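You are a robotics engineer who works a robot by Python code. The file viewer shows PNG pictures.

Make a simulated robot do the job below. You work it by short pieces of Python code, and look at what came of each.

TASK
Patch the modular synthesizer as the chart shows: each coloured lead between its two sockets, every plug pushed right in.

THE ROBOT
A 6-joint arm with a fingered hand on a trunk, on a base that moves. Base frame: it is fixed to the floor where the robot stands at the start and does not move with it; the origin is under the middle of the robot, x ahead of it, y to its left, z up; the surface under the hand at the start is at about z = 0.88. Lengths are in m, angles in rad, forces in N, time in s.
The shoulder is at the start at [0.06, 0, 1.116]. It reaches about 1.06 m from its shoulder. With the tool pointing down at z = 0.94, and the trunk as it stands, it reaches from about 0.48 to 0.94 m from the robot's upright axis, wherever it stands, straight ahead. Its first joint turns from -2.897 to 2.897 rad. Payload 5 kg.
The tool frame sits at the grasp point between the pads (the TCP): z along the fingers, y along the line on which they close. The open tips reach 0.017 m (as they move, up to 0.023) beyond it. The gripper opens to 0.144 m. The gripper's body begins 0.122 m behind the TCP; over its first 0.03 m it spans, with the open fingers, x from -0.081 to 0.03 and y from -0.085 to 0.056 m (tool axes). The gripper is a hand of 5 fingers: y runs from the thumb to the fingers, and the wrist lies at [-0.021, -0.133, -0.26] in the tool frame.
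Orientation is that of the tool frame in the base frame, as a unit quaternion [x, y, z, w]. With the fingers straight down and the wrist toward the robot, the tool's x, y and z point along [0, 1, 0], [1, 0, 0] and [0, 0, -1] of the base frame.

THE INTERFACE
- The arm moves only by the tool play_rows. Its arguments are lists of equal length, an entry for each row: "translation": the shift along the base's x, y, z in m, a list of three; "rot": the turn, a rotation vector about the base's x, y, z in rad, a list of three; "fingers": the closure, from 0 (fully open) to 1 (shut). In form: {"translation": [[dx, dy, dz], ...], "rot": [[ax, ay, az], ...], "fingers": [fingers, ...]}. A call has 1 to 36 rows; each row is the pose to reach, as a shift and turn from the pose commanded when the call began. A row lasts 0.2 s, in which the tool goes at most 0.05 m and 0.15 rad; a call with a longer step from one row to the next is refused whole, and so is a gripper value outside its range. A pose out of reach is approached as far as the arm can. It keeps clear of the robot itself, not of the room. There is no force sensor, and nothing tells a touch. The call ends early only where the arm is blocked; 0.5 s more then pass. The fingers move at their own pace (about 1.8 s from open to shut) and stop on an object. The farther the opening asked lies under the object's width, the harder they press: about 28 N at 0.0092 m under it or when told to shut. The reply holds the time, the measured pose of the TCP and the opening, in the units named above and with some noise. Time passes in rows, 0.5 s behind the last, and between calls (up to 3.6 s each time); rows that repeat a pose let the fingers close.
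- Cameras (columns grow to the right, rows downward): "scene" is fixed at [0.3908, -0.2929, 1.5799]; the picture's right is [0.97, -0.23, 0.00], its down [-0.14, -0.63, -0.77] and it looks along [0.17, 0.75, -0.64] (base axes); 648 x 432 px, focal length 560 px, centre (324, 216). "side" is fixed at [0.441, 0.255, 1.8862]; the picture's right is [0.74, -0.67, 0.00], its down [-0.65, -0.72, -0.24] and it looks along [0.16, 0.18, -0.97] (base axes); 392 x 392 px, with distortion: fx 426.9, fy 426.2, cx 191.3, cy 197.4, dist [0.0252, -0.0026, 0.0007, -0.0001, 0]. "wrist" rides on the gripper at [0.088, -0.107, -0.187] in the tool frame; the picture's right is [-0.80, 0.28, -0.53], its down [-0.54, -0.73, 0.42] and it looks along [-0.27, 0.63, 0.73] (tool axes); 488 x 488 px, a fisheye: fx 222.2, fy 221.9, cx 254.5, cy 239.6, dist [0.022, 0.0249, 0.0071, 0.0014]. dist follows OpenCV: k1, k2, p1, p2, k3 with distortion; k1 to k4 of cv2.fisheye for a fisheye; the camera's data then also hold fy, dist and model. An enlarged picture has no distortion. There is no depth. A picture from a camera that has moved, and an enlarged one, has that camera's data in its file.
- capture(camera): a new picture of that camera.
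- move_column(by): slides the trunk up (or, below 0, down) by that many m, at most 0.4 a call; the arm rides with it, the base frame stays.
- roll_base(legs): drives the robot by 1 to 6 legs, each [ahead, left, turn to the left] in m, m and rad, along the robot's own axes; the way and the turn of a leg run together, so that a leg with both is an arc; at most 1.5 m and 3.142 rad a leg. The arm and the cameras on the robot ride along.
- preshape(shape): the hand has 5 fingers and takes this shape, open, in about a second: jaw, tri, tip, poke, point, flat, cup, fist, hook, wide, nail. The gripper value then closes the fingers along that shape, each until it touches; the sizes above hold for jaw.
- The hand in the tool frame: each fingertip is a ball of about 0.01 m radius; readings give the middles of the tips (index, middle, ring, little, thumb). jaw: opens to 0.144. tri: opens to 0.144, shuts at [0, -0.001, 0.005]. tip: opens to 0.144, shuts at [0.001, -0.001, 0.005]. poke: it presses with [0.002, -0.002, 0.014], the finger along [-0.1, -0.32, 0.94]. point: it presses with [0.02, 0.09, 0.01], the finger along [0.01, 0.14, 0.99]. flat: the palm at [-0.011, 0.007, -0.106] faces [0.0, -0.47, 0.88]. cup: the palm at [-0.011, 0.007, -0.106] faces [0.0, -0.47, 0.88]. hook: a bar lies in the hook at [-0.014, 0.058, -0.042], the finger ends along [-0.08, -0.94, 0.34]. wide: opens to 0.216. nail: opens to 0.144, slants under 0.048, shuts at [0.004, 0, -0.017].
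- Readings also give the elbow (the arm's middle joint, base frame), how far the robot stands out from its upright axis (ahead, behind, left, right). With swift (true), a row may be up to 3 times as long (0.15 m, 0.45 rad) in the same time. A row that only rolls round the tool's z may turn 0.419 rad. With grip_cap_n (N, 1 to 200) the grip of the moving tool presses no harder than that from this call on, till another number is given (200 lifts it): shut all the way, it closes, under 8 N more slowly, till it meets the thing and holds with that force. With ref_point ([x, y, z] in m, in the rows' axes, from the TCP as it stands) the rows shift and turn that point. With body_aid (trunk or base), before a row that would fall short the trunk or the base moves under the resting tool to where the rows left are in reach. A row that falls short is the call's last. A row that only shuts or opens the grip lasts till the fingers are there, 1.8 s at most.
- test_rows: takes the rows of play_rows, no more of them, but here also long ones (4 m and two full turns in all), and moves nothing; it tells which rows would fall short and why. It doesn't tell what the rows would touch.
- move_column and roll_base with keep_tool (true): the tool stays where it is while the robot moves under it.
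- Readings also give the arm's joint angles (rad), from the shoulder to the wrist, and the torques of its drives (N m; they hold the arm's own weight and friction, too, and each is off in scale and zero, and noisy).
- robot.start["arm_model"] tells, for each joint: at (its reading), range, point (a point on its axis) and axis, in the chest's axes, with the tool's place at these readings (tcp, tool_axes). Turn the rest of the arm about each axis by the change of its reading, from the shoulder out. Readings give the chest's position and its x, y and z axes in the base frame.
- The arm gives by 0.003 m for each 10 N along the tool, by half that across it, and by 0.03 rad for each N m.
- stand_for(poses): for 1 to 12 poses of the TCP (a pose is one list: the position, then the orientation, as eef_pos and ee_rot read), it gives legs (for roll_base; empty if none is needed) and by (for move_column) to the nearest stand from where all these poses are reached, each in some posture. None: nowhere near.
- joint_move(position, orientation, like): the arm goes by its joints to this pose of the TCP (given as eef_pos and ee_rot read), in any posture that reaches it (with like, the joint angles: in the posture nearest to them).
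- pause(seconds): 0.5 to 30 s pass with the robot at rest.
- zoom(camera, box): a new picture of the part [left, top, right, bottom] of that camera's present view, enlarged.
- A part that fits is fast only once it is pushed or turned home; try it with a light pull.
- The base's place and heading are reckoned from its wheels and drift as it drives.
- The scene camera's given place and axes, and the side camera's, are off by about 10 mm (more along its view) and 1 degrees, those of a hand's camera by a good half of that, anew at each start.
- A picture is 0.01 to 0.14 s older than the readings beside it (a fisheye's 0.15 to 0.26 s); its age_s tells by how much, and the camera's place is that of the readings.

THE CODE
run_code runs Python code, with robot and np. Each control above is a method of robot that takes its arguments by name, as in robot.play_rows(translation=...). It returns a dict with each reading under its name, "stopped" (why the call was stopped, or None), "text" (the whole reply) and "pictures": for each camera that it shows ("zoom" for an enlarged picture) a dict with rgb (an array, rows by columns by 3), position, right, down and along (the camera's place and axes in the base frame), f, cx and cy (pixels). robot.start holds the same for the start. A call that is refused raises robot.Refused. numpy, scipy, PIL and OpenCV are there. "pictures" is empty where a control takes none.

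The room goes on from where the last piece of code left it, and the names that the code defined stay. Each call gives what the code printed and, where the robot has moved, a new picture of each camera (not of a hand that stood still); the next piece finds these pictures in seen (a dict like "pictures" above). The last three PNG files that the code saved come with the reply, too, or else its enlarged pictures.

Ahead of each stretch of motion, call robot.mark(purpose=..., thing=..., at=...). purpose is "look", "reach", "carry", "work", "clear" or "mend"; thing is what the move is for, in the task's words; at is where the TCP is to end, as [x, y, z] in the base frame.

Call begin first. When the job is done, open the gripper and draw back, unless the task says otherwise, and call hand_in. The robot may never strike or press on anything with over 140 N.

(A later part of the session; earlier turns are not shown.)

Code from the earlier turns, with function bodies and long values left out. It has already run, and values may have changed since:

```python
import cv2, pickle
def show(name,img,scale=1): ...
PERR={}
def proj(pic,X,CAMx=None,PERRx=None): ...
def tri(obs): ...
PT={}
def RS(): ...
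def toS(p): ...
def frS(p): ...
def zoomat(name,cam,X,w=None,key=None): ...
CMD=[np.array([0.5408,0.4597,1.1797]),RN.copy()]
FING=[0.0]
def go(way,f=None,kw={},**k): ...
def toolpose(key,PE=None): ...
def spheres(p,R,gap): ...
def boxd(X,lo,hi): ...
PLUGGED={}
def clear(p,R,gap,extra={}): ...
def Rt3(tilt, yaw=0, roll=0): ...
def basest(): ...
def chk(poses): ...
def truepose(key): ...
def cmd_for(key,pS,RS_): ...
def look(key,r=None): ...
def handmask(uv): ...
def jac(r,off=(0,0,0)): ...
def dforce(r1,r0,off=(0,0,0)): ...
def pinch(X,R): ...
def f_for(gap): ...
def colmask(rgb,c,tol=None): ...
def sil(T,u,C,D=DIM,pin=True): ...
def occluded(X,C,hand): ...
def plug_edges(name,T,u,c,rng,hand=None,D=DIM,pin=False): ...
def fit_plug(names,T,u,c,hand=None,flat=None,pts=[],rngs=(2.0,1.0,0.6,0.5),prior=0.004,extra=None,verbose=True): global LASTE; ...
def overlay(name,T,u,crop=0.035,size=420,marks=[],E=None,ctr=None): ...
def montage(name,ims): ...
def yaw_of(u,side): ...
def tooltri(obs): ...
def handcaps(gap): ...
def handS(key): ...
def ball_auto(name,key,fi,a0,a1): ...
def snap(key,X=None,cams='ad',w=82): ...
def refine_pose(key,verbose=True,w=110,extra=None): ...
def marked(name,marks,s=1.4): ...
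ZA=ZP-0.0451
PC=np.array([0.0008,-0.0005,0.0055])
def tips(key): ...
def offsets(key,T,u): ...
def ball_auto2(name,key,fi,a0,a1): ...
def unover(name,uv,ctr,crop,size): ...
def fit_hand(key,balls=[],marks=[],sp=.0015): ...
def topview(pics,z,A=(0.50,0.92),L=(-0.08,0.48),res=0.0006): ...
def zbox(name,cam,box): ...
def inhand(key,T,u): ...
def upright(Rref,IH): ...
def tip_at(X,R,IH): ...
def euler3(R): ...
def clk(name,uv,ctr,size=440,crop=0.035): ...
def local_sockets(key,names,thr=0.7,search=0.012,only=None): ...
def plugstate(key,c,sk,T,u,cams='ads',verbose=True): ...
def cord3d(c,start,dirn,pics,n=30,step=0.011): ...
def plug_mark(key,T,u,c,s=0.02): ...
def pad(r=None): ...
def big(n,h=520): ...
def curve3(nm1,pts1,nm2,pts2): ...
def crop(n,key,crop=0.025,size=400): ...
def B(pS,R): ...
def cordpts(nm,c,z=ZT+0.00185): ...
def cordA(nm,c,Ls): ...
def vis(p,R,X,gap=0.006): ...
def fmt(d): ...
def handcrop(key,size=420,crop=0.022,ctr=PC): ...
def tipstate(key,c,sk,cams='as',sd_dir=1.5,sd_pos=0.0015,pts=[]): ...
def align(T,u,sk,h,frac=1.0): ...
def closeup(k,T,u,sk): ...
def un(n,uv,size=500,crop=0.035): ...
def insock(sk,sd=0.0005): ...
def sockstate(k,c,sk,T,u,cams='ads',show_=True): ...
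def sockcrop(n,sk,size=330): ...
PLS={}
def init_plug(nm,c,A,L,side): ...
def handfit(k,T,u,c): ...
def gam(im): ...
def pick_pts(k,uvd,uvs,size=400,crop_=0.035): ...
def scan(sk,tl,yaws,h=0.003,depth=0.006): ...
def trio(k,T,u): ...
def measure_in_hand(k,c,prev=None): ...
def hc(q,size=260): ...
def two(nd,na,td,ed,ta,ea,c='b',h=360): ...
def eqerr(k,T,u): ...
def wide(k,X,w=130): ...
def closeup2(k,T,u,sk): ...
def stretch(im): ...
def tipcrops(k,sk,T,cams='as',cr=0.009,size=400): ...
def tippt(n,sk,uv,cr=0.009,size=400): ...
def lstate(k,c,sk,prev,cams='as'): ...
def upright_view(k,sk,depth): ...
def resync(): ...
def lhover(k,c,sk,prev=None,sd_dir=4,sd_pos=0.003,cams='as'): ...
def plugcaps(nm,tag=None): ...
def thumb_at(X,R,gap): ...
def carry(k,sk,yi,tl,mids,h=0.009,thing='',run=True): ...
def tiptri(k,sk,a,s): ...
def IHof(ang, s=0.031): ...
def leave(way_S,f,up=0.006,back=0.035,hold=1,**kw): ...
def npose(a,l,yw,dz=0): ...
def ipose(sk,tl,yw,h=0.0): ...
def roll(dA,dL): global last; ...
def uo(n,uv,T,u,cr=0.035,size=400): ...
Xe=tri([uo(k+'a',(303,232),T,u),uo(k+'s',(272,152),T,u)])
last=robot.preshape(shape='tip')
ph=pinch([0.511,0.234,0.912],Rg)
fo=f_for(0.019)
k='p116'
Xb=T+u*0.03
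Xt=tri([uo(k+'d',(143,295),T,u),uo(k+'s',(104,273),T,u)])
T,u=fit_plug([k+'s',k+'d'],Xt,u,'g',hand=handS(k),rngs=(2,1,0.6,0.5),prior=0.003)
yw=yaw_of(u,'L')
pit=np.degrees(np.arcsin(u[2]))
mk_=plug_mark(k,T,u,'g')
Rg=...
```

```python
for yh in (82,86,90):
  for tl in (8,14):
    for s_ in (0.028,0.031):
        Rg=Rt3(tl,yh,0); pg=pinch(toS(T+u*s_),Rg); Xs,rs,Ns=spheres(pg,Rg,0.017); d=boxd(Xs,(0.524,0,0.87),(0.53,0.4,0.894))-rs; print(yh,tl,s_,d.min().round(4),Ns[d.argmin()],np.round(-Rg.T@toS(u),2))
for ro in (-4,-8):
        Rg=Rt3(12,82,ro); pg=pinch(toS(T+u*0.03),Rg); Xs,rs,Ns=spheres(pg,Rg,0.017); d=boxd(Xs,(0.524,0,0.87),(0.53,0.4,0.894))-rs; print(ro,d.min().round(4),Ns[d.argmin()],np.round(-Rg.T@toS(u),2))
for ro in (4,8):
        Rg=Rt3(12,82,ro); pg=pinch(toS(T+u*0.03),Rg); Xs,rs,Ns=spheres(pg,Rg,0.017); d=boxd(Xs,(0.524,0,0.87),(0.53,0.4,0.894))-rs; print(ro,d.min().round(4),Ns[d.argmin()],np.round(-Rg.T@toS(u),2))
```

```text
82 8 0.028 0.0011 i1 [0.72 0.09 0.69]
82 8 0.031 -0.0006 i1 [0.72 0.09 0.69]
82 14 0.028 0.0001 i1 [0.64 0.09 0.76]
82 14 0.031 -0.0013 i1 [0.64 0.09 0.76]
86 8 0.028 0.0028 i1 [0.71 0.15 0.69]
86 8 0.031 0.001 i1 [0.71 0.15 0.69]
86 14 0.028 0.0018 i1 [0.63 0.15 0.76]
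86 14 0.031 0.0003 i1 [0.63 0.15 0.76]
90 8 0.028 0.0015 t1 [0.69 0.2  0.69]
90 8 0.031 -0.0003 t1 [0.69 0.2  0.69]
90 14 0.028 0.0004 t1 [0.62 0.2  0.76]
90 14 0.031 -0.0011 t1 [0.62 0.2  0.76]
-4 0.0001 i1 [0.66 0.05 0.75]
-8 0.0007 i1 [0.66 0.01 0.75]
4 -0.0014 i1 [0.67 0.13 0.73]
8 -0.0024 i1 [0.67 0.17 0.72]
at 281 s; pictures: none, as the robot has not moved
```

```python
Rg=Rt3(10,85,-7); pg=pinch(toS(T+u*0.0305),Rg); fo=f_for(0.018); r0=last
Xs,rs,Ns=spheres(pg,Rg,0.018); d=boxd(Xs,(0.524,0,0.87),(0.53,0.4,0.894))-rs; print(d.min().round(4),Ns[d.argmin()],np.round(-Rg.T@toS(u),2))
go([cmd_for(k,pg+[-0.003,0.001,0.011],Rg),cmd_for(k,pg,Rg)],nmin=4,hold=1); print(dforce(last,r0,PC))
PERR['p117']=PERR[k].copy(); k='p117'; look(k); Xb=T+u*0.028
zoomat(k+'a','wrist',Xb,w=110,key=k); zoomat(k+'s','scene',Xb); zoomat(k+'d','side',Xb,w=66)
T,u=fit_plug([k+'s',k+'d'],T,u,'g',hand=handS(k),rngs=(2,1,0.6,0.5),prior=0.001); handfit(k,T,u,'g'); eqerr(k,T,u); trio(k,T,u)
```

```text
0.0009 t1 [0.68 0.06 0.73]
t 282.3 S [0.5115 0.236  0.8953] err mm [-2.   0.   0.4] rot err [ 0.001 -0.005  0.006] open 0.0185 tips [0.0013, 0.0181, 0.0064] [-0.0001, -0.0208, 0.0043]
(array([-1.4745, -2.9457,  2.016 ]), array([ 0.2878,  1.1825, -0.4918, -0.0131,  0.0341,  0.1448]))
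fit {'p117s': 0, 'p117d': 29} med 0.08 mm; tip [0.4872 0.2408 0.8711] u [ 0.7814 -0.1722  0.5999] sd mm [0.23 0.15 1.08 0.69 0.54]
p117 hand perr [ 0.8 -0.6 -0.9 -0.8 -0.7 -0.4] res [ 0.1  3.2  0.5  1.4  1.6 -1.1 -3.1  3.3 -2.3  2.2]
heights [-0.8 -3.6]
s [0.0285 0.0322] offs [0.0026 0.0178 0.0018] [-0.002  -0.0204 -0.0033] wedge 2.1 pin in tool [0.0216 0.001  0.0282] [0.681  0.0313 0.7317]
s 0.0304 outward -0.7 mm, toward index 1.3 mm, skew -5.5
at 282 s; pictures: scene, wrist, side, m.png
```

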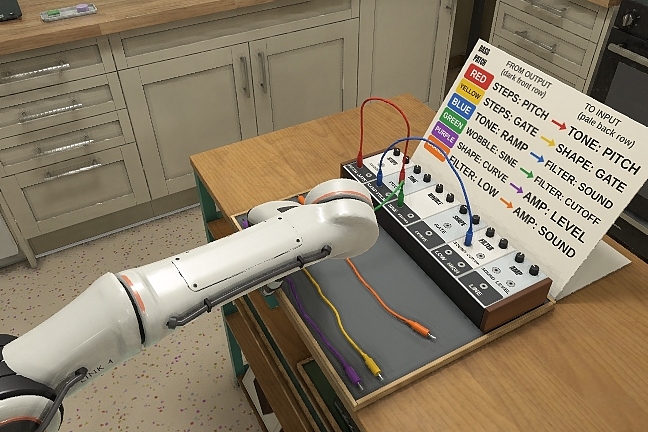

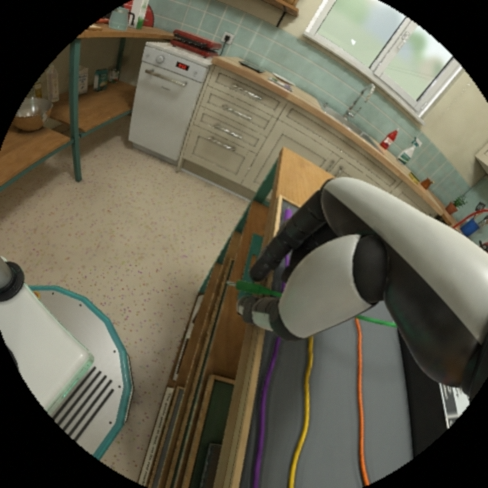

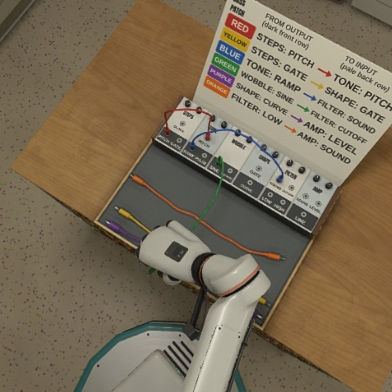

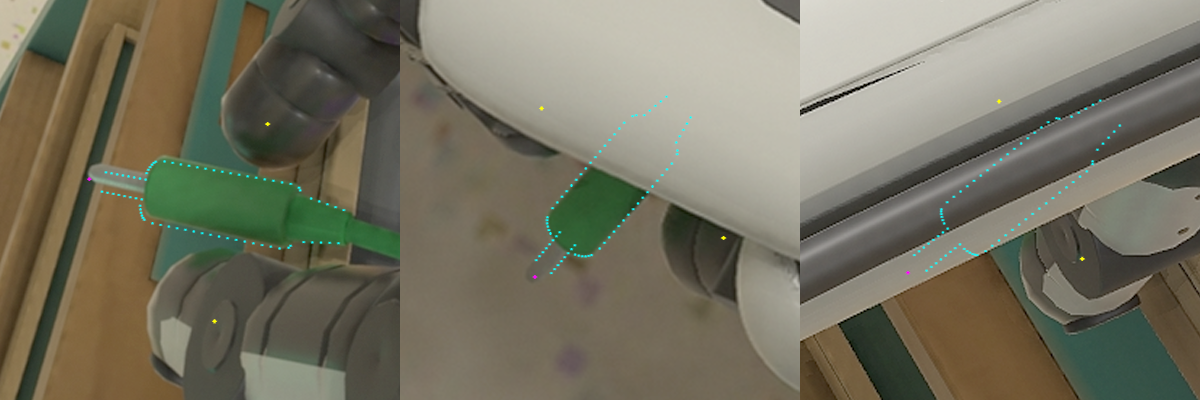

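```python
T,u=frS([0.4873,0.2413,0.8717]),frS([0.7837,-0.198,0.5885]); u/=np.linalg.norm(u)
go([(CMD[0],CMD[1])],f=1.0,nmin=2,ease=False,kw=dict(grip_cap_n=6)); print('pad',pad())
PERR['p118']=PERR[k].copy(); k='p118'; look(k); Xb=T+u*0.028
zoomat(k+'a','wrist',Xb,w=110,key=k); zoomat(k+'s','scene',Xb); zoomat(k+'d','side',Xb,w=66); u0=u.copy()
T,u=fit_plug([k+'a',k+'d'],T,u,'g',hand=handS(k),rngs=(3,2,1,0.6,0.5),prior=0.002,extra=lambda a,b:(b-u0)/0.03); eqerr(k,T,u); trio(k,T,u); IH=inhand(k,T,u); print(IH)
```

```text
t 283.8 S [0.5115 0.2361 0.8952] err mm [-2.   0.1  0.3] rot err [-0.001 -0.002  0.006] open 0.0055 tips [0.0019, 0.0124, 0.0061] [0.0002, -0.0153, 0.0044]
pad 0.0277
fit {'p118a': 36, 'p118d': 22} med 0.08 mm; tip [0.4874 0.2378 0.8713] u [ 0.734  -0.1332  0.666 ] sd mm [0.1  0.16 0.19 0.51 0.07]
s 0.0293 outward -2.9 mm, toward index -0.2 mm, skew -4.3
(array([ 0.0214, -0.0019,  0.0275]), array([-0.6211,  0.0105, -0.7837]))
at 284 s; pictures: scene, wrist, side, m.png
```

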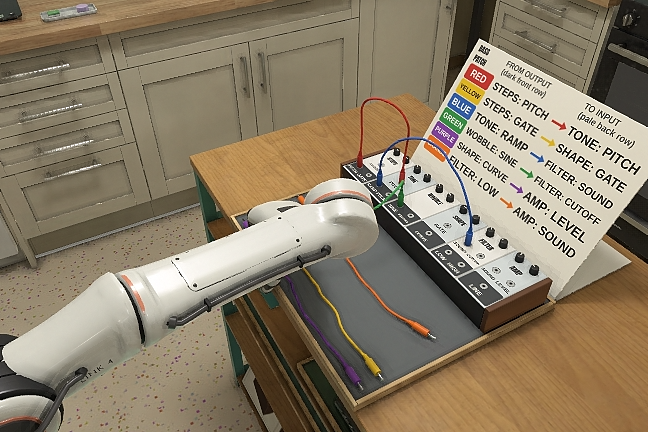

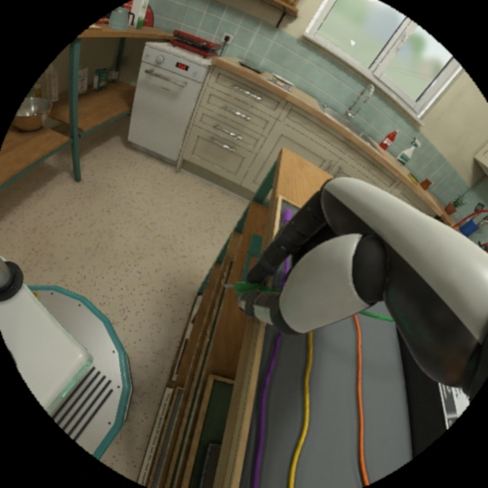

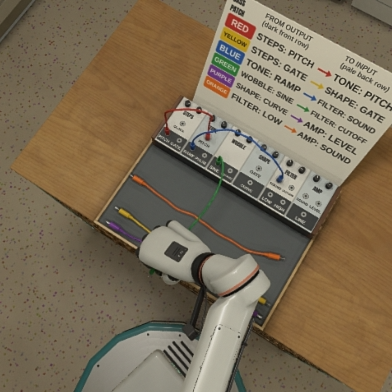

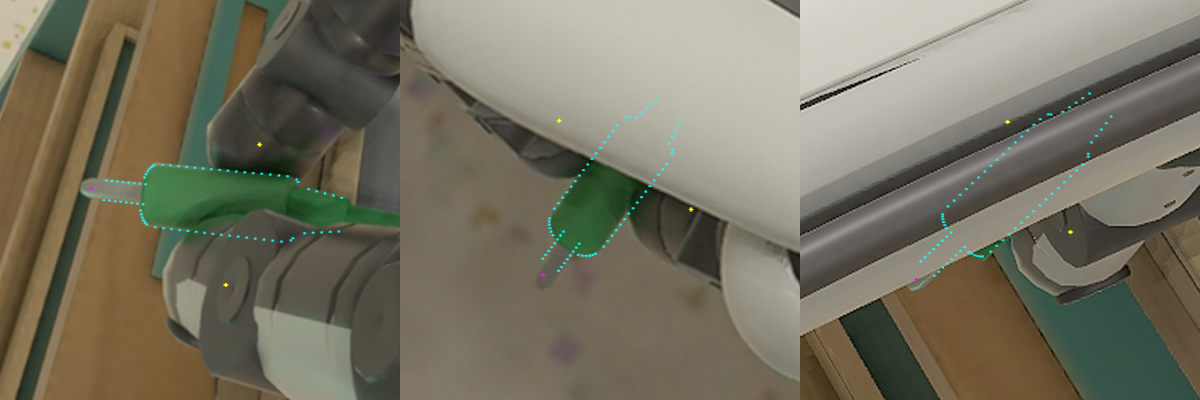

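```python
d_=np.array([0.655,0.0,0.756]); IH=(PC+np.array([0,-0.0008,0])+d_*0.0308,-d_); sk='CUTOFF'
p,R=toolpose(k); pS=toS(p); Rs=RS().T@R
Ri=upright(Rt3(-41,20,0),IH); ph=tip_at(toS(PT[sk])+[0,0,0.012],Ri,IH)
way=[(pS+[0.006,0,0.03],Rs),(np.array([0.65,0.15,1.025]),Rt3(-15,60,-2)),(ph+[-0.03,-0.004,0.075],Rt3(-38,24,0)),(ph+[-0.002,-0.002,0.05],Ri),(ph,Ri)]
chk(way)
for p_,R_ in way: print(fmt({a:b for a,b in clear(p_,R_,0.006).items() if b[0]<25}),'| top-SINE',np.linalg.norm(p_+R_@(IH[0]+IH[1]*0.049)-toS(PT['SINE'])-[0,0,0.036]).round(3))
w=[cmd_for(k,*w_) for w_ in way]; robot.mark(purpose='carry',thing='green lead, second plug to CUTOFF',at=[float(x) for x in w[-1][0]]); go(w,hold=1,vmax=0.035); print('pad',pad())
k='p119'; T,u=lhover(k,'g',sk,prev='p118',cams='ads',sd_dir=6,sd_pos=0.004)
```

```text
[0.519 0.235 0.925] [-0.45 -0.09  1.71  0.22  1.79 -1.87] err 0.0 sv 0.124
[0.65  0.15  1.025] [-0.42 -0.12  1.45 -0.01  1.42 -1.42] err 0.0 sv 0.104
[0.798 0.064 1.064] [-0.58  0.19  1.09 -0.86  1.31 -0.66] err 0.0 sv 0.077
[0.826 0.066 1.039] [-0.61  0.27  1.07 -0.98  1.3  -0.54] err 0.0 sv 0.076
[0.828 0.068 0.989] [-0.61  0.23  1.24 -0.98  1.16 -0.4 ] err 0.0 sv 0.077
 | top-SINE 0.262
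 | top-SINE 0.171
 | top-SINE 0.203
 | top-SINE 0.194
FSOUND:16.7(i1) | top-SINE 0.179
t 287.5 S [0.8258 0.0696 0.9884] err mm [-3.2  0.8 -0.4] rot err [-0.002  0.006  0.001] open 0.0055 tips [0.0019, 0.0124, 0.0061] [0.0002, -0.0153, 0.0044]
pad 0.0277
CUTOFF 0.87; LOW 0.74; HIGH 0.94; ASOUND 0.86; LEVEL 0.61; LEVEL 0.9; LINE 0.96; p119 hand perr [ 1.3  1.8 -1.3  4.5 -7.3 -0.2] res []
fit {'p119a': 33, 'p119d': 15, 'p119s': 17} med 0.11 mm; tip [0.8259 0.0688 0.9537] u [ 0.0739 -0.0311  0.9968] sd mm [0.1  0.05 0.08 0.15 0.07]
tip-socket mm [-2.29  4.52 12.39] predicted [-0.19  3.03 12.05] lean deg [ 4.2 -1.8]
s 0.0299 outward -1.0 mm, toward index 0.6 mm, skew -1.1
at 288 s; pictures: scene, wrist, side, m.png, m2.png
```

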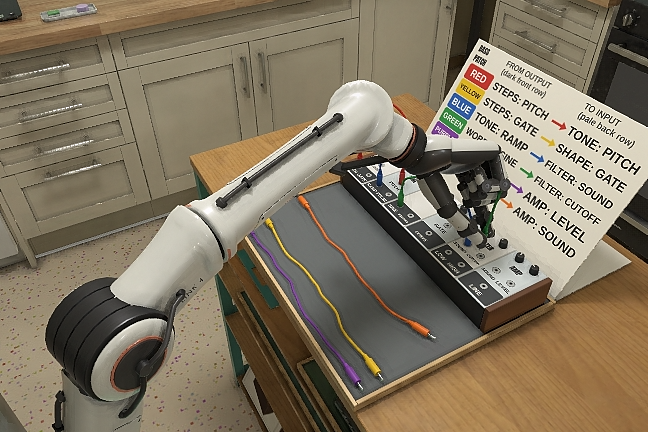

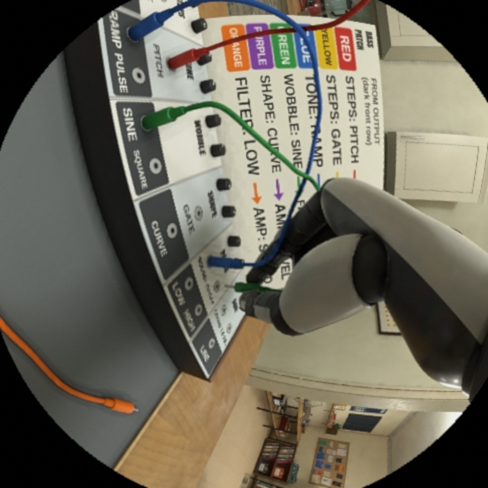

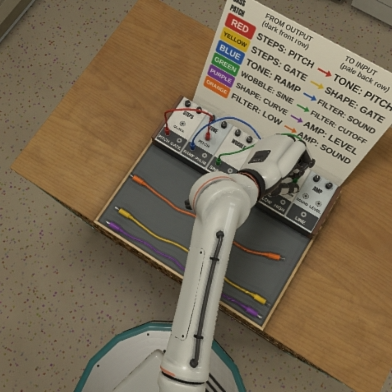

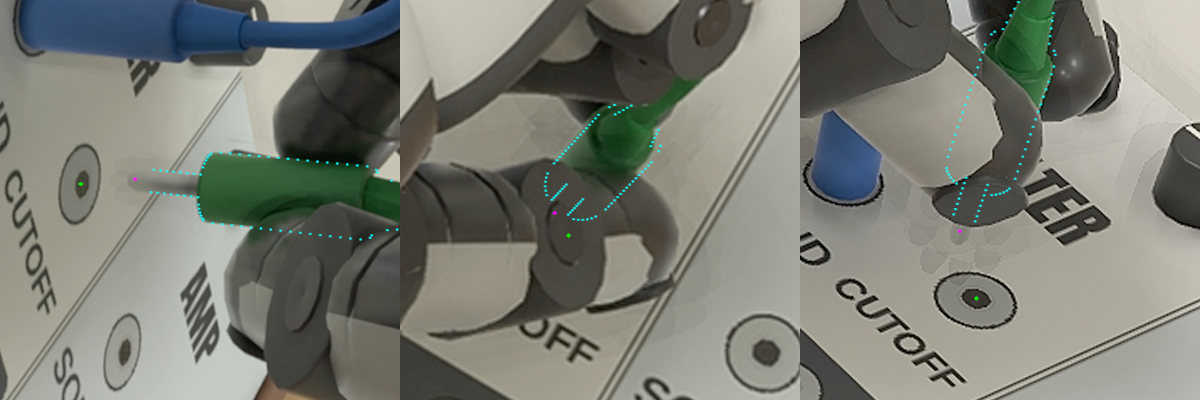

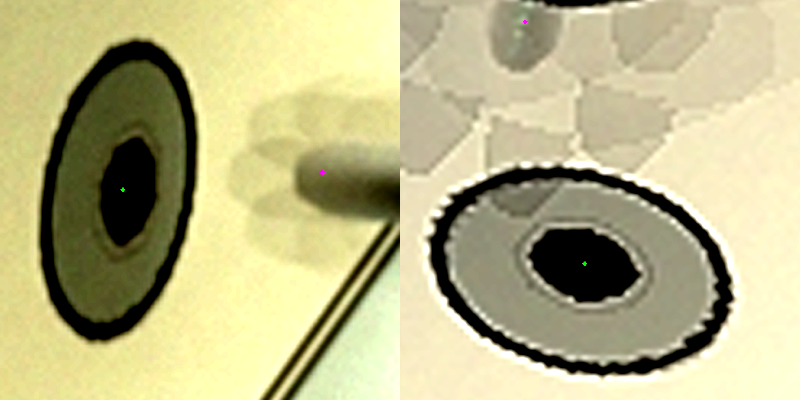

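```python
def tiptri(k,sk,a,s,a0=None,s0=None):
    A_=tippt(k+'a',sk,a); S_=tippt(k+'s',sk,s)
    if a0 is not None: A_=A_-(tippt(k+'a',sk,a0)-proj(k+'a',PT[sk]))
    if s0 is not None: S_=S_-(tippt(k+'s',sk,s0)-proj(k+'s',PT[sk]))
    X=tri([(k+'a',A_),(k+'s',S_)]); print('tip',np.round(toS(X-PT[sk])*1000,2),'reproj',np.round(proj(k+'a',X)-A_,1),np.round(proj(k+'s',X)-S_,1)); return X
X=tiptri(k,sk,(300,180),(120,62),a0=(128,191)); T=X+u*0.001; IH=inhand(k,T,u); print(IH)
w=align(T,u,sk,0.003); print(fmt({a:b for a,b in clear(toS(w[0])-[0,0,0.016],RS().T@w[1],0.006).items() if b[0]<25}))
go([w],nmin=3,hold=1)
k0=k; k='p120'; T,u=lhover(k,'g',sk,prev=k0,cams='ads')
```

```text
tip [-2.54  3.96 10.78] reproj [-1.2  0.7] [ 0.5 -0.8]
(array([ 0.0224, -0.0031,  0.0279]), array([-0.6917,  0.0665, -0.7191]))
synth:6.4(t10) knob:16.6(i1) FSOUND:9.7(i2)
t 288.5 S [0.8259 0.0669 0.9806] err mm [-2.9  1.   0.5] rot err [-0.003  0.006  0.002] open 0.0055 tips [0.0019, 0.0124, 0.0061] [0.0002, -0.0153, 0.0044]
CUTOFF 0.85; LOW 0.93; HIGH 0.93; ASOUND 0.82; LEVEL 0.87; LINE 0.94; p120 hand perr [ 1.8  0.8 -0.6  7.  -3.4  0.3] res []
fit {'p120a': 37, 'p120d': 12, 'p120s': 17} med 0.09 mm; tip [0.8278 0.0655 0.945 ] u [ 0.0059 -0.0031  1.    ] sd mm [0.09 0.05 0.07 0.15 0.07]
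tip-socket mm [-0.35  1.23  3.71] predicted [0.05 0.17 2.9 ] lean deg [ 0.3 -0.2]
s 0.0297 outward -1.6 mm, toward index 0.3 mm, skew -1.1
at 289 s; pictures: scene, wrist, side, m.png, m2.png
```

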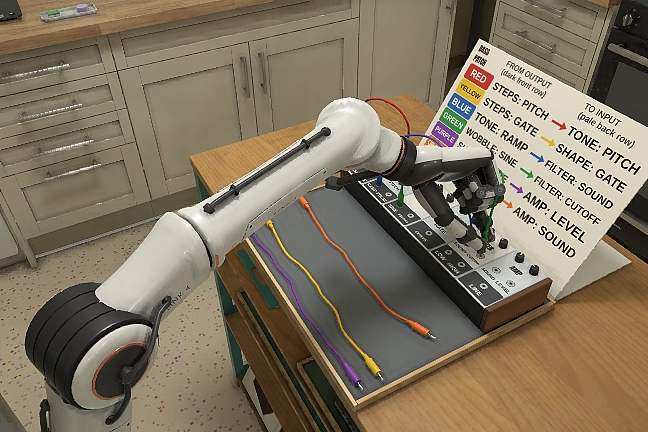

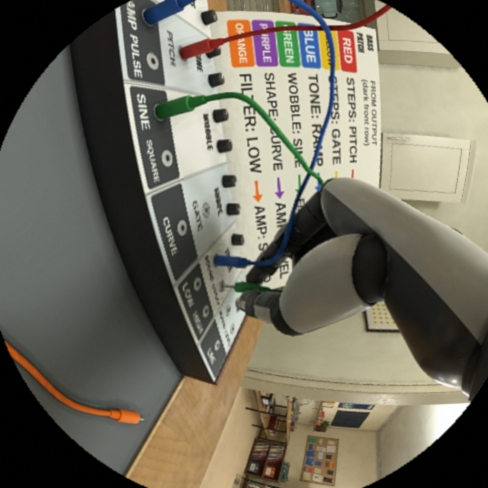

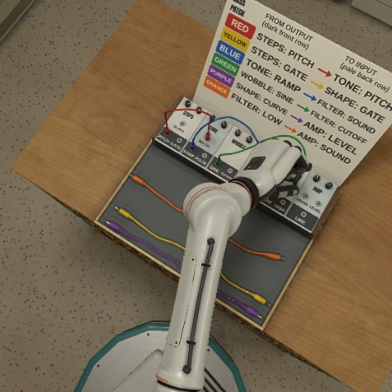

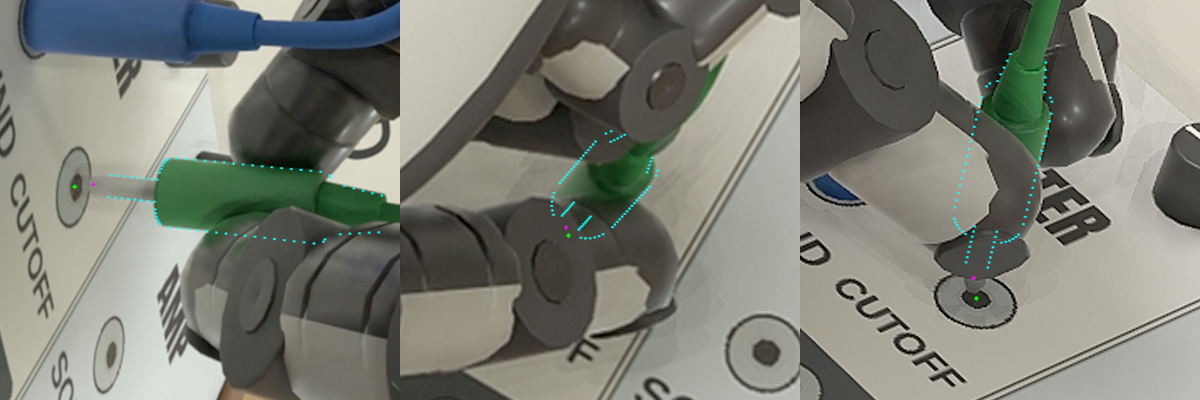

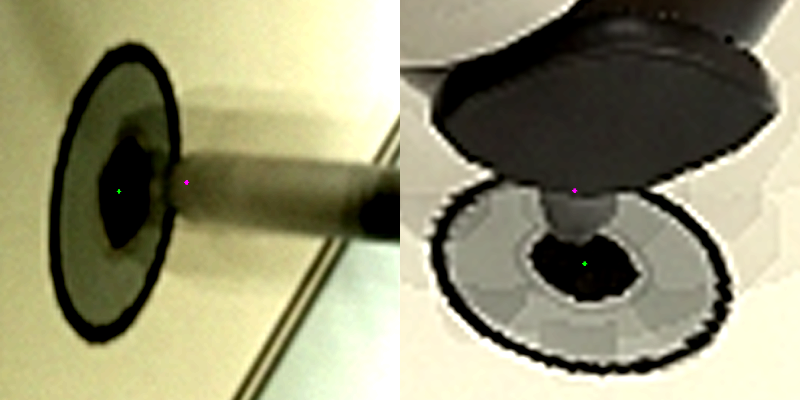

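```python
X=tiptri(k,sk,(156,185),(174,232),a0=(123,192)); e=X-PT[sk]; h=e[2]; e[2]=0; r0=last; IH=inhand(k,X+u*0.001,u)
robot.mark(purpose='work',thing='green lead, second plug into CUTOFF',at=[float(x) for x in CMD[0]-e-[0,0,0.02]])
go([(CMD[0]-e*1.1-[0,0,0.0008],CMD[1]),(CMD[0]-e-[0,0,h+0.0075],CMD[1])],nmin=5); print(dforce(last,r0,PC))
k0=k; k='p121'; T,u=lstate(k,'g',sk,k0,cams='ads')
```

```text
tip [-0.29  0.72  1.73] reproj [-0.8  0.5] [ 0.3 -0.6]
t 289.9 S [0.8263 0.0669 0.9718] err mm [-2.8  1.7  0.9] rot err [-0.004  0.008  0.001] open 0.0055 tips [0.0019, 0.0124, 0.0061] [-0.0005, -0.0144, 0.0039]
(array([0.9176, 0.2885, 2.3841]), array([ 0.0898, -0.2779,  0.2284, -0.0354, -0.012 ,  0.1132]))
LOW 0.91; HIGH 0.91; ASOUND 0.82; LEVEL 0.89; LINE 0.93; p121 hand perr [ 1.3  1.4 -1.1  2.  -8.3 -0.1] res []
fit {'p121a': 36, 'p121d': 13, 'p121s': 18} med 0.08 mm; tip [0.828  0.0645 0.9375] u [0.0217 0.0175 0.9996] sd mm [0.09 0.05 0.07 0.12 0.07]
tip-socket [-0.2  0.2 -3.8] lean [1.2 1. ]
s 0.0296 outward -1.2 mm, toward index 0.1 mm, skew -1.7
at 290 s; pictures: scene, wrist, side, m.png
```

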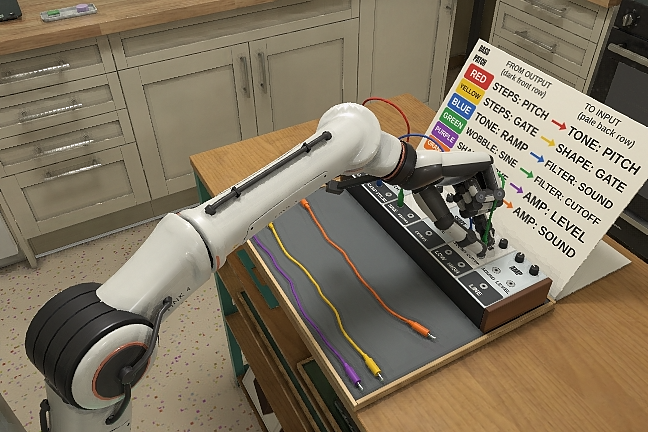

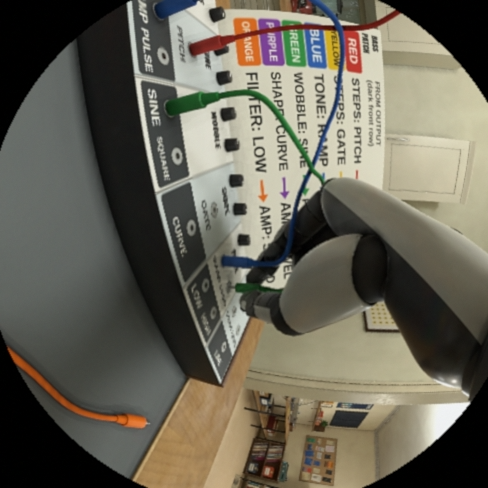

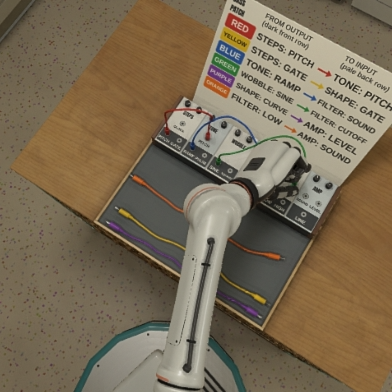

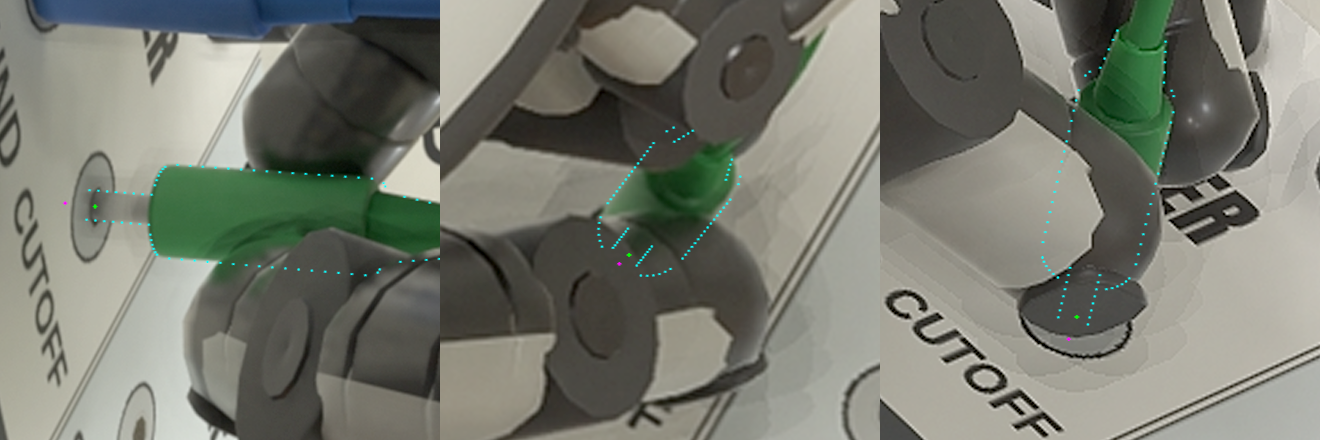

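```python
go([(CMD[0]+frS([-0.0003,-0.0003,-0.0135]),CMD[1])],nmin=6,kw=dict(grip_cap_n=19)); print(dforce(last,r0,PC))
k0=k; k='p122'; T,u=lstate(k,'g',sk,k0,cams='ads'); show('m2',np.hstack([sockcrop(k+'s',sk),sockcrop(k+'a',sk)]))
```

```text
t 291.5 S [0.8255 0.0652 0.9652] err mm [-3.3  0.3  7.8] rot err [-0.007 -0.006  0.004] open 0.0036 tips [0.0029, 0.0123, 0.0058] [-0.0044, -0.0129, 0.0036]
(array([ 4.2972,  2.3236, 14.1865]), array([-0.3643, -1.3571,  1.9416, -0.2471, -0.1256,  0.2203]))
LOW 0.9; HIGH 0.92; ASOUND 0.78; LEVEL 0.84; LINE 0.92; p122 hand perr [ 1.7  1.5 -2.   2.9 -5.2  0.3] res []
fit {'p122a': 28, 'p122d': 5, 'p122s': 19} med 0.07 mm; tip [0.8277 0.0643 0.9333] u [0.0699 0.0144 0.9975] sd mm [0.1  0.06 0.07 0.14 0.07]
tip-socket [-0.4  0.  -8. ] lean [4.  0.8]
s 0.0283 outward -1.1 mm, toward index 0.9 mm, skew -6.5
at 291 s; pictures: scene, wrist, side, m.png, m2.png
```

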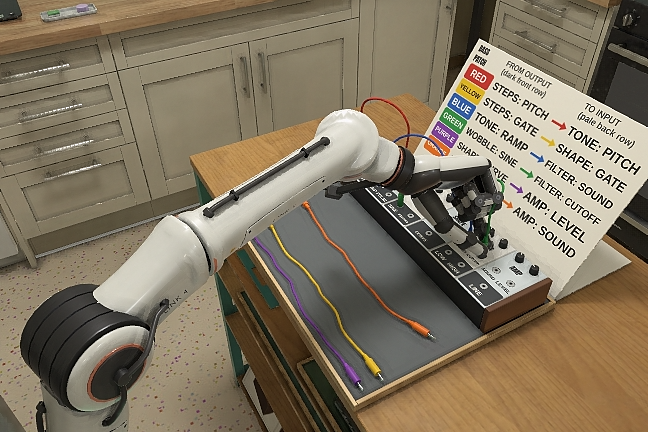

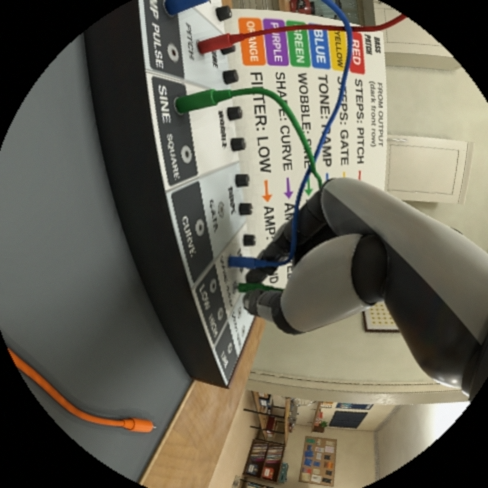

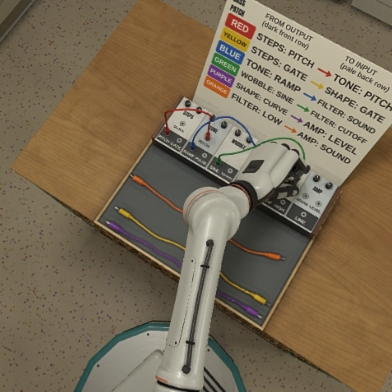

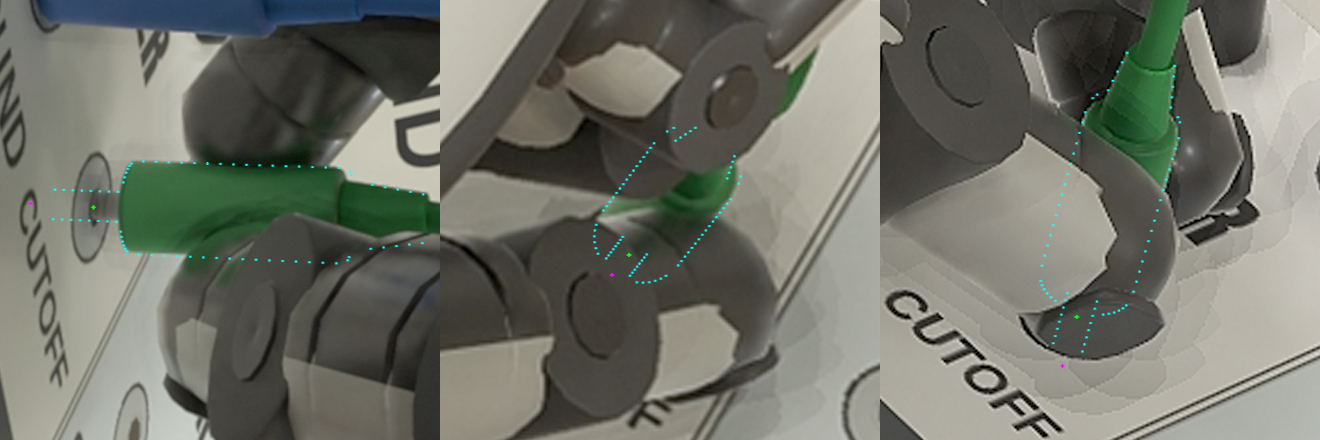

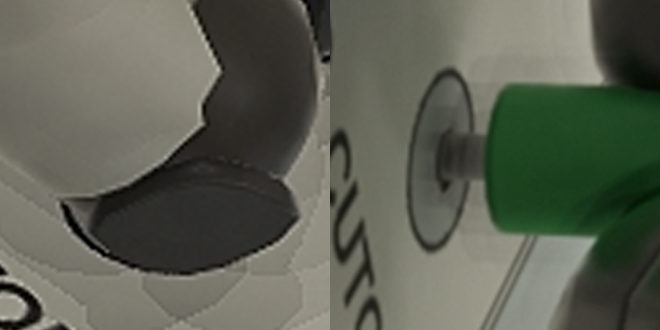

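```python
go([(CMD[0]+frS([-0.002,-0.0005,0]),CMD[1]),(CMD[0]+frS([-0.0022,-0.0005,-0.003]),CMD[1])],nmin=4); print(dforce(last,r0,PC))
k0=k; k='p123'; T,u=lstate(k,'g',sk,k0,cams='ads'); show('m2',np.hstack([sockcrop(k+'s',sk),sockcrop(k+'a',sk)]))
```

```text
t 292.4 S [0.8251 0.0655 0.9621] err mm [-1.5  1.1  7.7] rot err [-0.006 -0.004  0.006] open 0.0036 tips [0.0029, 0.0123, 0.0058] [-0.0044, -0.0129, 0.0036]
(array([ 6.0974,  1.6051, 10.8454]), array([-0.6327, -0.1432,  0.8095, -0.3002,  0.0296,  0.1951]))
LOW 0.85; HIGH 0.89; ASOUND 0.43; ASOUND 0.42; LEVEL 0.86; LINE 0.91; p123 hand perr [ 1.5  1.4 -0.5  0.8 -2.9  0.8] res []
fit {'p123a': 34, 'p123d': 6, 'p123s': 20} med 0.08 mm; tip [0.8276 0.0642 0.9286] u [0.0544 0.0068 0.9985] sd mm [0.1  0.05 0.07 0.14 0.07]
tip-socket [ -0.6  -0.  -12.7] lean [3.1 0.4]
s 0.0281 outward -1.0 mm, toward index 1.1 mm, skew -7.8
at 292 s; pictures: scene, wrist, side, m.png, m2.png
```

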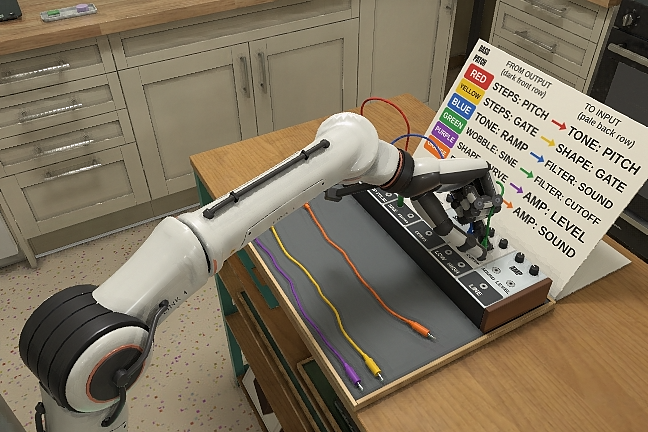

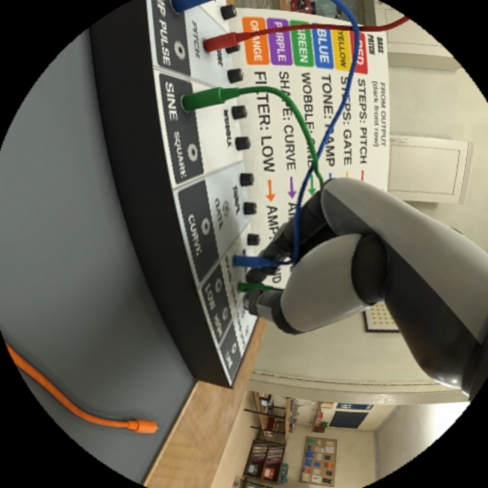

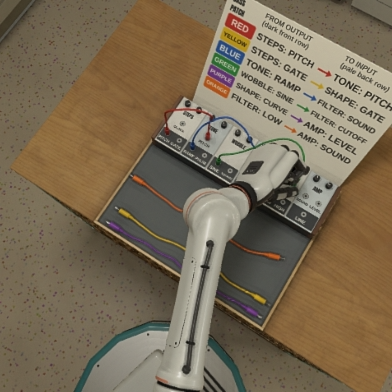

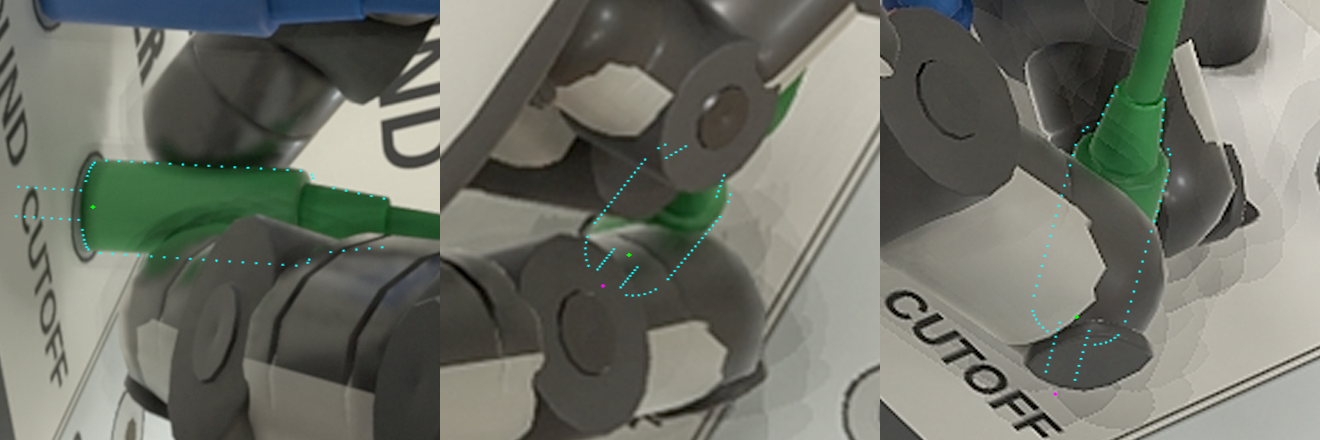

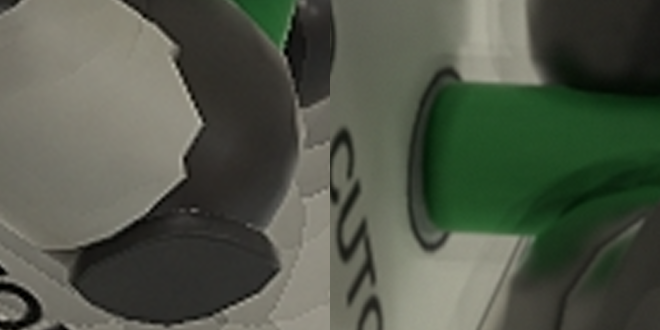

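```python
PLUGGED['CUTOFF']='g'
p1=robot.zoom(camera='scene',box=[380,125,560,285])['pictures']['zoom']['rgb']; p2=robot.zoom(camera='side',box=[190,95,330,235])['pictures']['zoom']['rgb']
zoomat('t1','wrist',PT['FSOUND']+[0,0,0.01],w=82,key=k)
montage('m',[cv2.resize(np.ascontiguousarray(p1),(int(p1.shape[1]*500/p1.shape[0]),500)),cv2.resize(np.ascontiguousarray(p2),(500,500))])
show('m2',np.hstack([gam(sockcrop('t1','FSOUND')),gam(sockcrop(k+'a','CUTOFF'))]))
```

```text
at 292 s; pictures: m.png, m2.png
```

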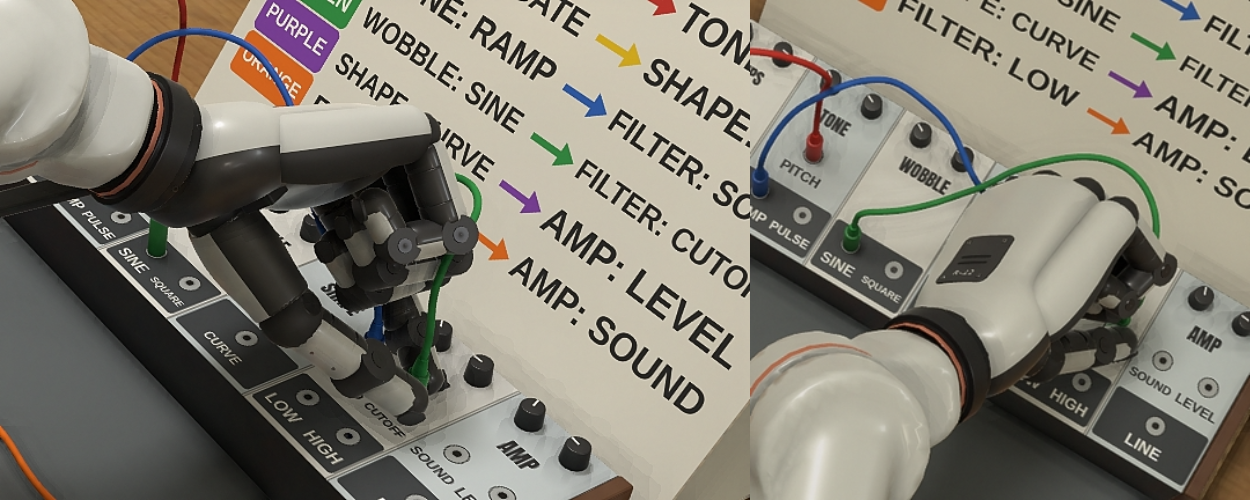

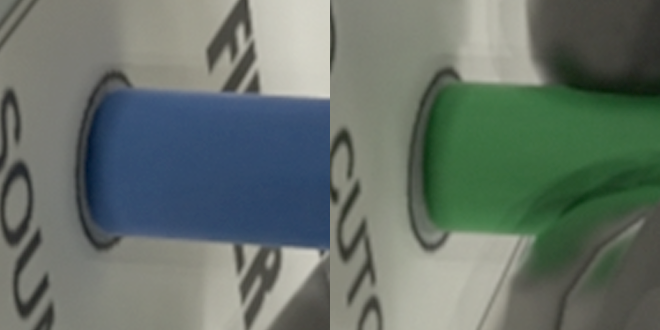

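```python
P0=dict(PLUGGED); IHs=IH
for s_,ang,yaws in (('LOW',40,[50,65,80,90]),('ASOUND',47,[0,10,20,30]),('GATEo',47,[-10,0,10,20]),('SGATE',45,[30,45,60,75,90]),('CURVE',42,[30,45,60,75,90]),('LEVEL',47,[0,10,20,30])):
    print(s_); IH=IHof(ang); scan(s_,ang-90,yaws,depth=0.013); PLUGGED[s_]='x'
PLUGGED.clear(); PLUGGED.update(P0); IH=IHs
```

```text
LOW
50 s:2.0(t10) d:0.0(t1) a:19.0(t10) | synth:7.0(t10) FSOUND:18.3(i10) maxA 0.812 [-0.57 -0.08  1.7  -0.54  0.62 -0.82] 0.0 0.063
65 s:2.0(t1) d:-7.0(l10) a:19.0(t10) | synth:7.0(t10) FSOUND:21.6(i10) maxA 0.807 [-0.43 -0.12  1.73  0.16  0.61 -1.63] 0.0 0.06
80 s:-1.0(t2) d:-8.0(body) a:19.0(t10) | synth:7.0(t10) maxA 0.803 [-0.29 -0.08  1.69  0.55  0.87 -2.29] 0.0 0.082
90 s:-21.0(body) d:-15.0(body) a:19.0(t10) | synth:7.0(t10) maxA 0.8 [-0.21 -0.02  1.63  0.62  1.1  -2.58] 0.0 0.095
ASOUND
0 s:7.0(t10) d:-7.0(t1) a:17.0(t10) | synth:7.1(t10) knob:11.8(i1) CUTOFF:16.9(t1) LOW:19.4(t2) maxA 0.885 [-0.63  0.4   1.06 -1.29  1.5  -0.25] 0.0 0.076
10 s:5.0(t10) d:-6.0(t1) a:17.0(t10) | synth:7.1(t10) knob:14.7(i1) CUTOFF:15.6(i2) maxA 0.881 [-0.6   0.28  1.22 -1.15  1.28 -0.29] 0.0 0.085
20 s:4.0(t10) d:-4.0(t1) a:17.0(t10) | synth:7.1(t10) knob:17.7(i1) FSOUND:18.3(i3) CUTOFF:9.4(i2) maxA 0.875 [-0.56  0.19  1.34 -0.98  1.08 -0.39] 0.0 0.09
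30 s:3.0(t10) d:-2.0(t1) a:17.0(t10) | synth:7.1(t10) knob:19.3(i1) FSOUND:11.4(i3) CUTOFF:3.1(i2) maxA 0.869 [-0.5   0.11  1.43 -0.76  0.9  -0.58] 0.0 0.088
GATEo
-10 s:15.0(t10) d:0.0(t10) a:17.0(t10) | synth:7.1(t10) PITCHo:9.6(t1) RAMP:22.2(i10) maxA 0.851 [-1.07  0.88  0.37 -1.7   2.27 -0.34] 0.0935 0.012
0 s:14.0(t10) d:-2.0(t10) a:17.0(t10) | synth:7.1(t10) PITCHo:14.0(t1) RAMP:23.4(t10) maxA 0.846 [-1.07  0.88  0.33 -1.65  2.14 -0.44] 0.0575 0.012
10 s:12.0(t10) d:-4.0(t10) a:17.0(t10) | synth:7.1(t10) PITCHo:14.1(i1) RAMP:21.0(t10) maxA 0.841 [-1.08  1.02  0.03 -1.63  2.11 -0.67] 0.0228 0.012
20 s:10.0(t10) d:-6.0(t10) a:17.0(t10) | synth:7.1(t10) PITCHo:9.2(i2) RAMP:18.5(t10) maxA 0.835 [-1.07  0.73  0.54 -1.4   1.75 -0.44] 0.0 0.018
SGATE
30 s:5.0(t10) d:-6.0(t1) a:17.0(t10) | synth:7.2(t10) knob:17.2(i1) maxA 0.867 [-0.74  0.24  1.29 -1.02  1.08 -0.38] 0.0 0.085
45 s:4.0(t10) d:-3.0(t1) a:17.0(t10) | synth:7.2(t10) knob:21.9(i1) maxA 0.859 [-0.66  0.13  1.43 -0.67  0.82 -0.68] 0.0 0.083
60 s:4.0(t1) d:-2.0(body) a:17.0(t10) | synth:7.2(t10) SINE:22.6(i3) LOW:23.0(t2) maxA 0.853 [-0.55  0.07  1.49 -0.16  0.71 -1.24] 0.0 0.075
75 s:4.0(t1) d:-12.0(palm) a:17.0(t10) | synth:7.2(t10) FSOUND:20.8(t1) LOW:14.7(t2) maxA 0.847 [-0.43  0.08  1.48  0.29  0.83 -1.88] 0.0 0.083
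90 s:-10.0(body) d:-20.0(palm) a:17.0(t10) | synth:7.2(t10) FSOUND:15.0(t1) LOW:7.8(t2) maxA 0.84 [-0.32  0.15  1.4   0.48  1.11 -2.35] 0.0 0.094
CURVE
30 s:5.0(t10) d:-5.0(t1) a:18.0(t10) | synth:7.1(t10) SINE:14.1(i3) SGATE:13.6(i1) maxA 0.826 [-0.8   0.13  1.45 -1.14  1.09 -0.28] 0.0 0.087
45 s:3.0(t10) d:-2.0(t1) a:18.0(t10) | synth:7.1(t10) SINE:14.2(i3) SGATE:17.2(i10) maxA 0.816 [-0.71  0.01  1.59 -0.81  0.79 -0.55] 0.0 0.08
60 s:3.0(t1) d:0.0(t1) a:18.0(t10) | synth:7.1(t10) SINE:21.2(i2) SGATE:20.5(i10) maxA 0.809 [-0.59 -0.06  1.66 -0.24  0.63 -1.14] 0.0 0.064
75 s:3.0(t1) d:-5.0(r1) a:18.0(t10) | synth:7.1(t10) LOW:21.0(t1) SGATE:23.9(i10) maxA 0.804 [-0.45 -0.06  1.66  0.32  0.73 -1.88] 0.0 0.073
90 s:-9.0(body) d:-10.0(body) a:18.0(t10) | synth:7.1(t10) LOW:15.4(t1) maxA 0.8 [-0.33  0.    1.59  0.55  1.03 -2.41] 0.0 0.092
LEVEL
0 s:6.0(t10) d:-7.0(t1) a:17.0(t10) | synth:7.1(t10) knob:11.2(i1) ASOUND:14.1(t1) maxA 0.885 [-0.57  0.36  1.11 -1.25  1.43 -0.26] 0.0 0.079
10 s:4.0(t10) d:-5.0(t1) a:17.0(t10) | synth:7.1(t10) knob:14.1(i1) ASOUND:14.0(i1) maxA 0.881 [-0.54  0.25  1.26 -1.11  1.22 -0.31] 0.0 0.087
20 s:3.0(t10) d:-3.0(t1) a:17.0(t10) | synth:7.1(t10) knob:15.9(i1) CUTOFF:18.2(i3) ASOUND:9.1(i2) maxA 0.875 [-0.5   0.16  1.37 -0.93  1.02 -0.43] 0.0 0.09
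30 s:2.0(t10) d:-6.0(body) a:17.0(t10) | synth:7.1(t10) knob:17.7(i1) CUTOFF:11.4(i3) ASOUND:3.4(i2) maxA 0.869 [-0.44  0.09  1.45 -0.68  0.86 -0.65] 0.0 0.087
at 292 s; pictures: none, as the robot has not moved
```

```python
go([(CMD[0]+frS([-0.001,0,-0.002]),CMD[1])],nmin=2); print(dforce(last,r0,PC))
k0=k; k='p124'; T,u=lstate(k,'g',sk,k0,cams='ads'); show('m2',np.hstack([gam(sockcrop(k0+'a','CUTOFF')),gam(sockcrop(k+'a','CUTOFF'))]))
T_,u_=PLS['oL']; zoomat('oLd','side',T_+u_*0.026,w=66); PLS['oL']=fit_plug(['oLd'],T_,u_,'o',flat=ZA,rngs=(3,2,1,0.6,0.5)); print(yaw_of(PLS['oL'][1],'L')); show('m3',gam(overlay('oLd',*PLS['oL'])))
```

```text
t 293.1 S [0.825  0.0667 0.9608] err mm [-0.6  2.3  8.4] rot err [-0.005 -0.01   0.006] open 0.003 tips [0.0028, 0.013, 0.0068] [-0.0037, -0.0115, 0.003]
(array([10.6722,  2.9589, 14.0823]), array([-0.6518, -0.8128,  1.6109, -0.3205, -0.0568,  0.1983]))
LOW 0.86; HIGH 0.91; ASOUND 0.41; LEVEL 0.83; LINE 0.91; p124 hand perr [ 2.1  1.  -1.2  2.1 -1.1 -0.5] res []
fit {'p124a': 33, 'p124d': 5, 'p124s': 21} med 0.07 mm; tip [0.8278 0.0642 0.9285] u [0.0393 0.0122 0.9992] sd mm [0.1  0.05 0.07 0.13 0.07]
tip-socket [ -0.4  -0.1 -12.8] lean [2.2 0.7]
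s 0.0277 outward -0.9 mm, toward index 0.2 mm, skew -10.0
fit {'oLd': 58} med 0.18 mm; tip [0.6642 0.4083 0.8961] u [-0.0075 -1.      0.0045] sd mm [0.06 0.07 0.15 0.16 0.19]
-0.4302459693421785
at 293 s; pictures: scene, wrist, side, m.png, m2.png, m3.png
```

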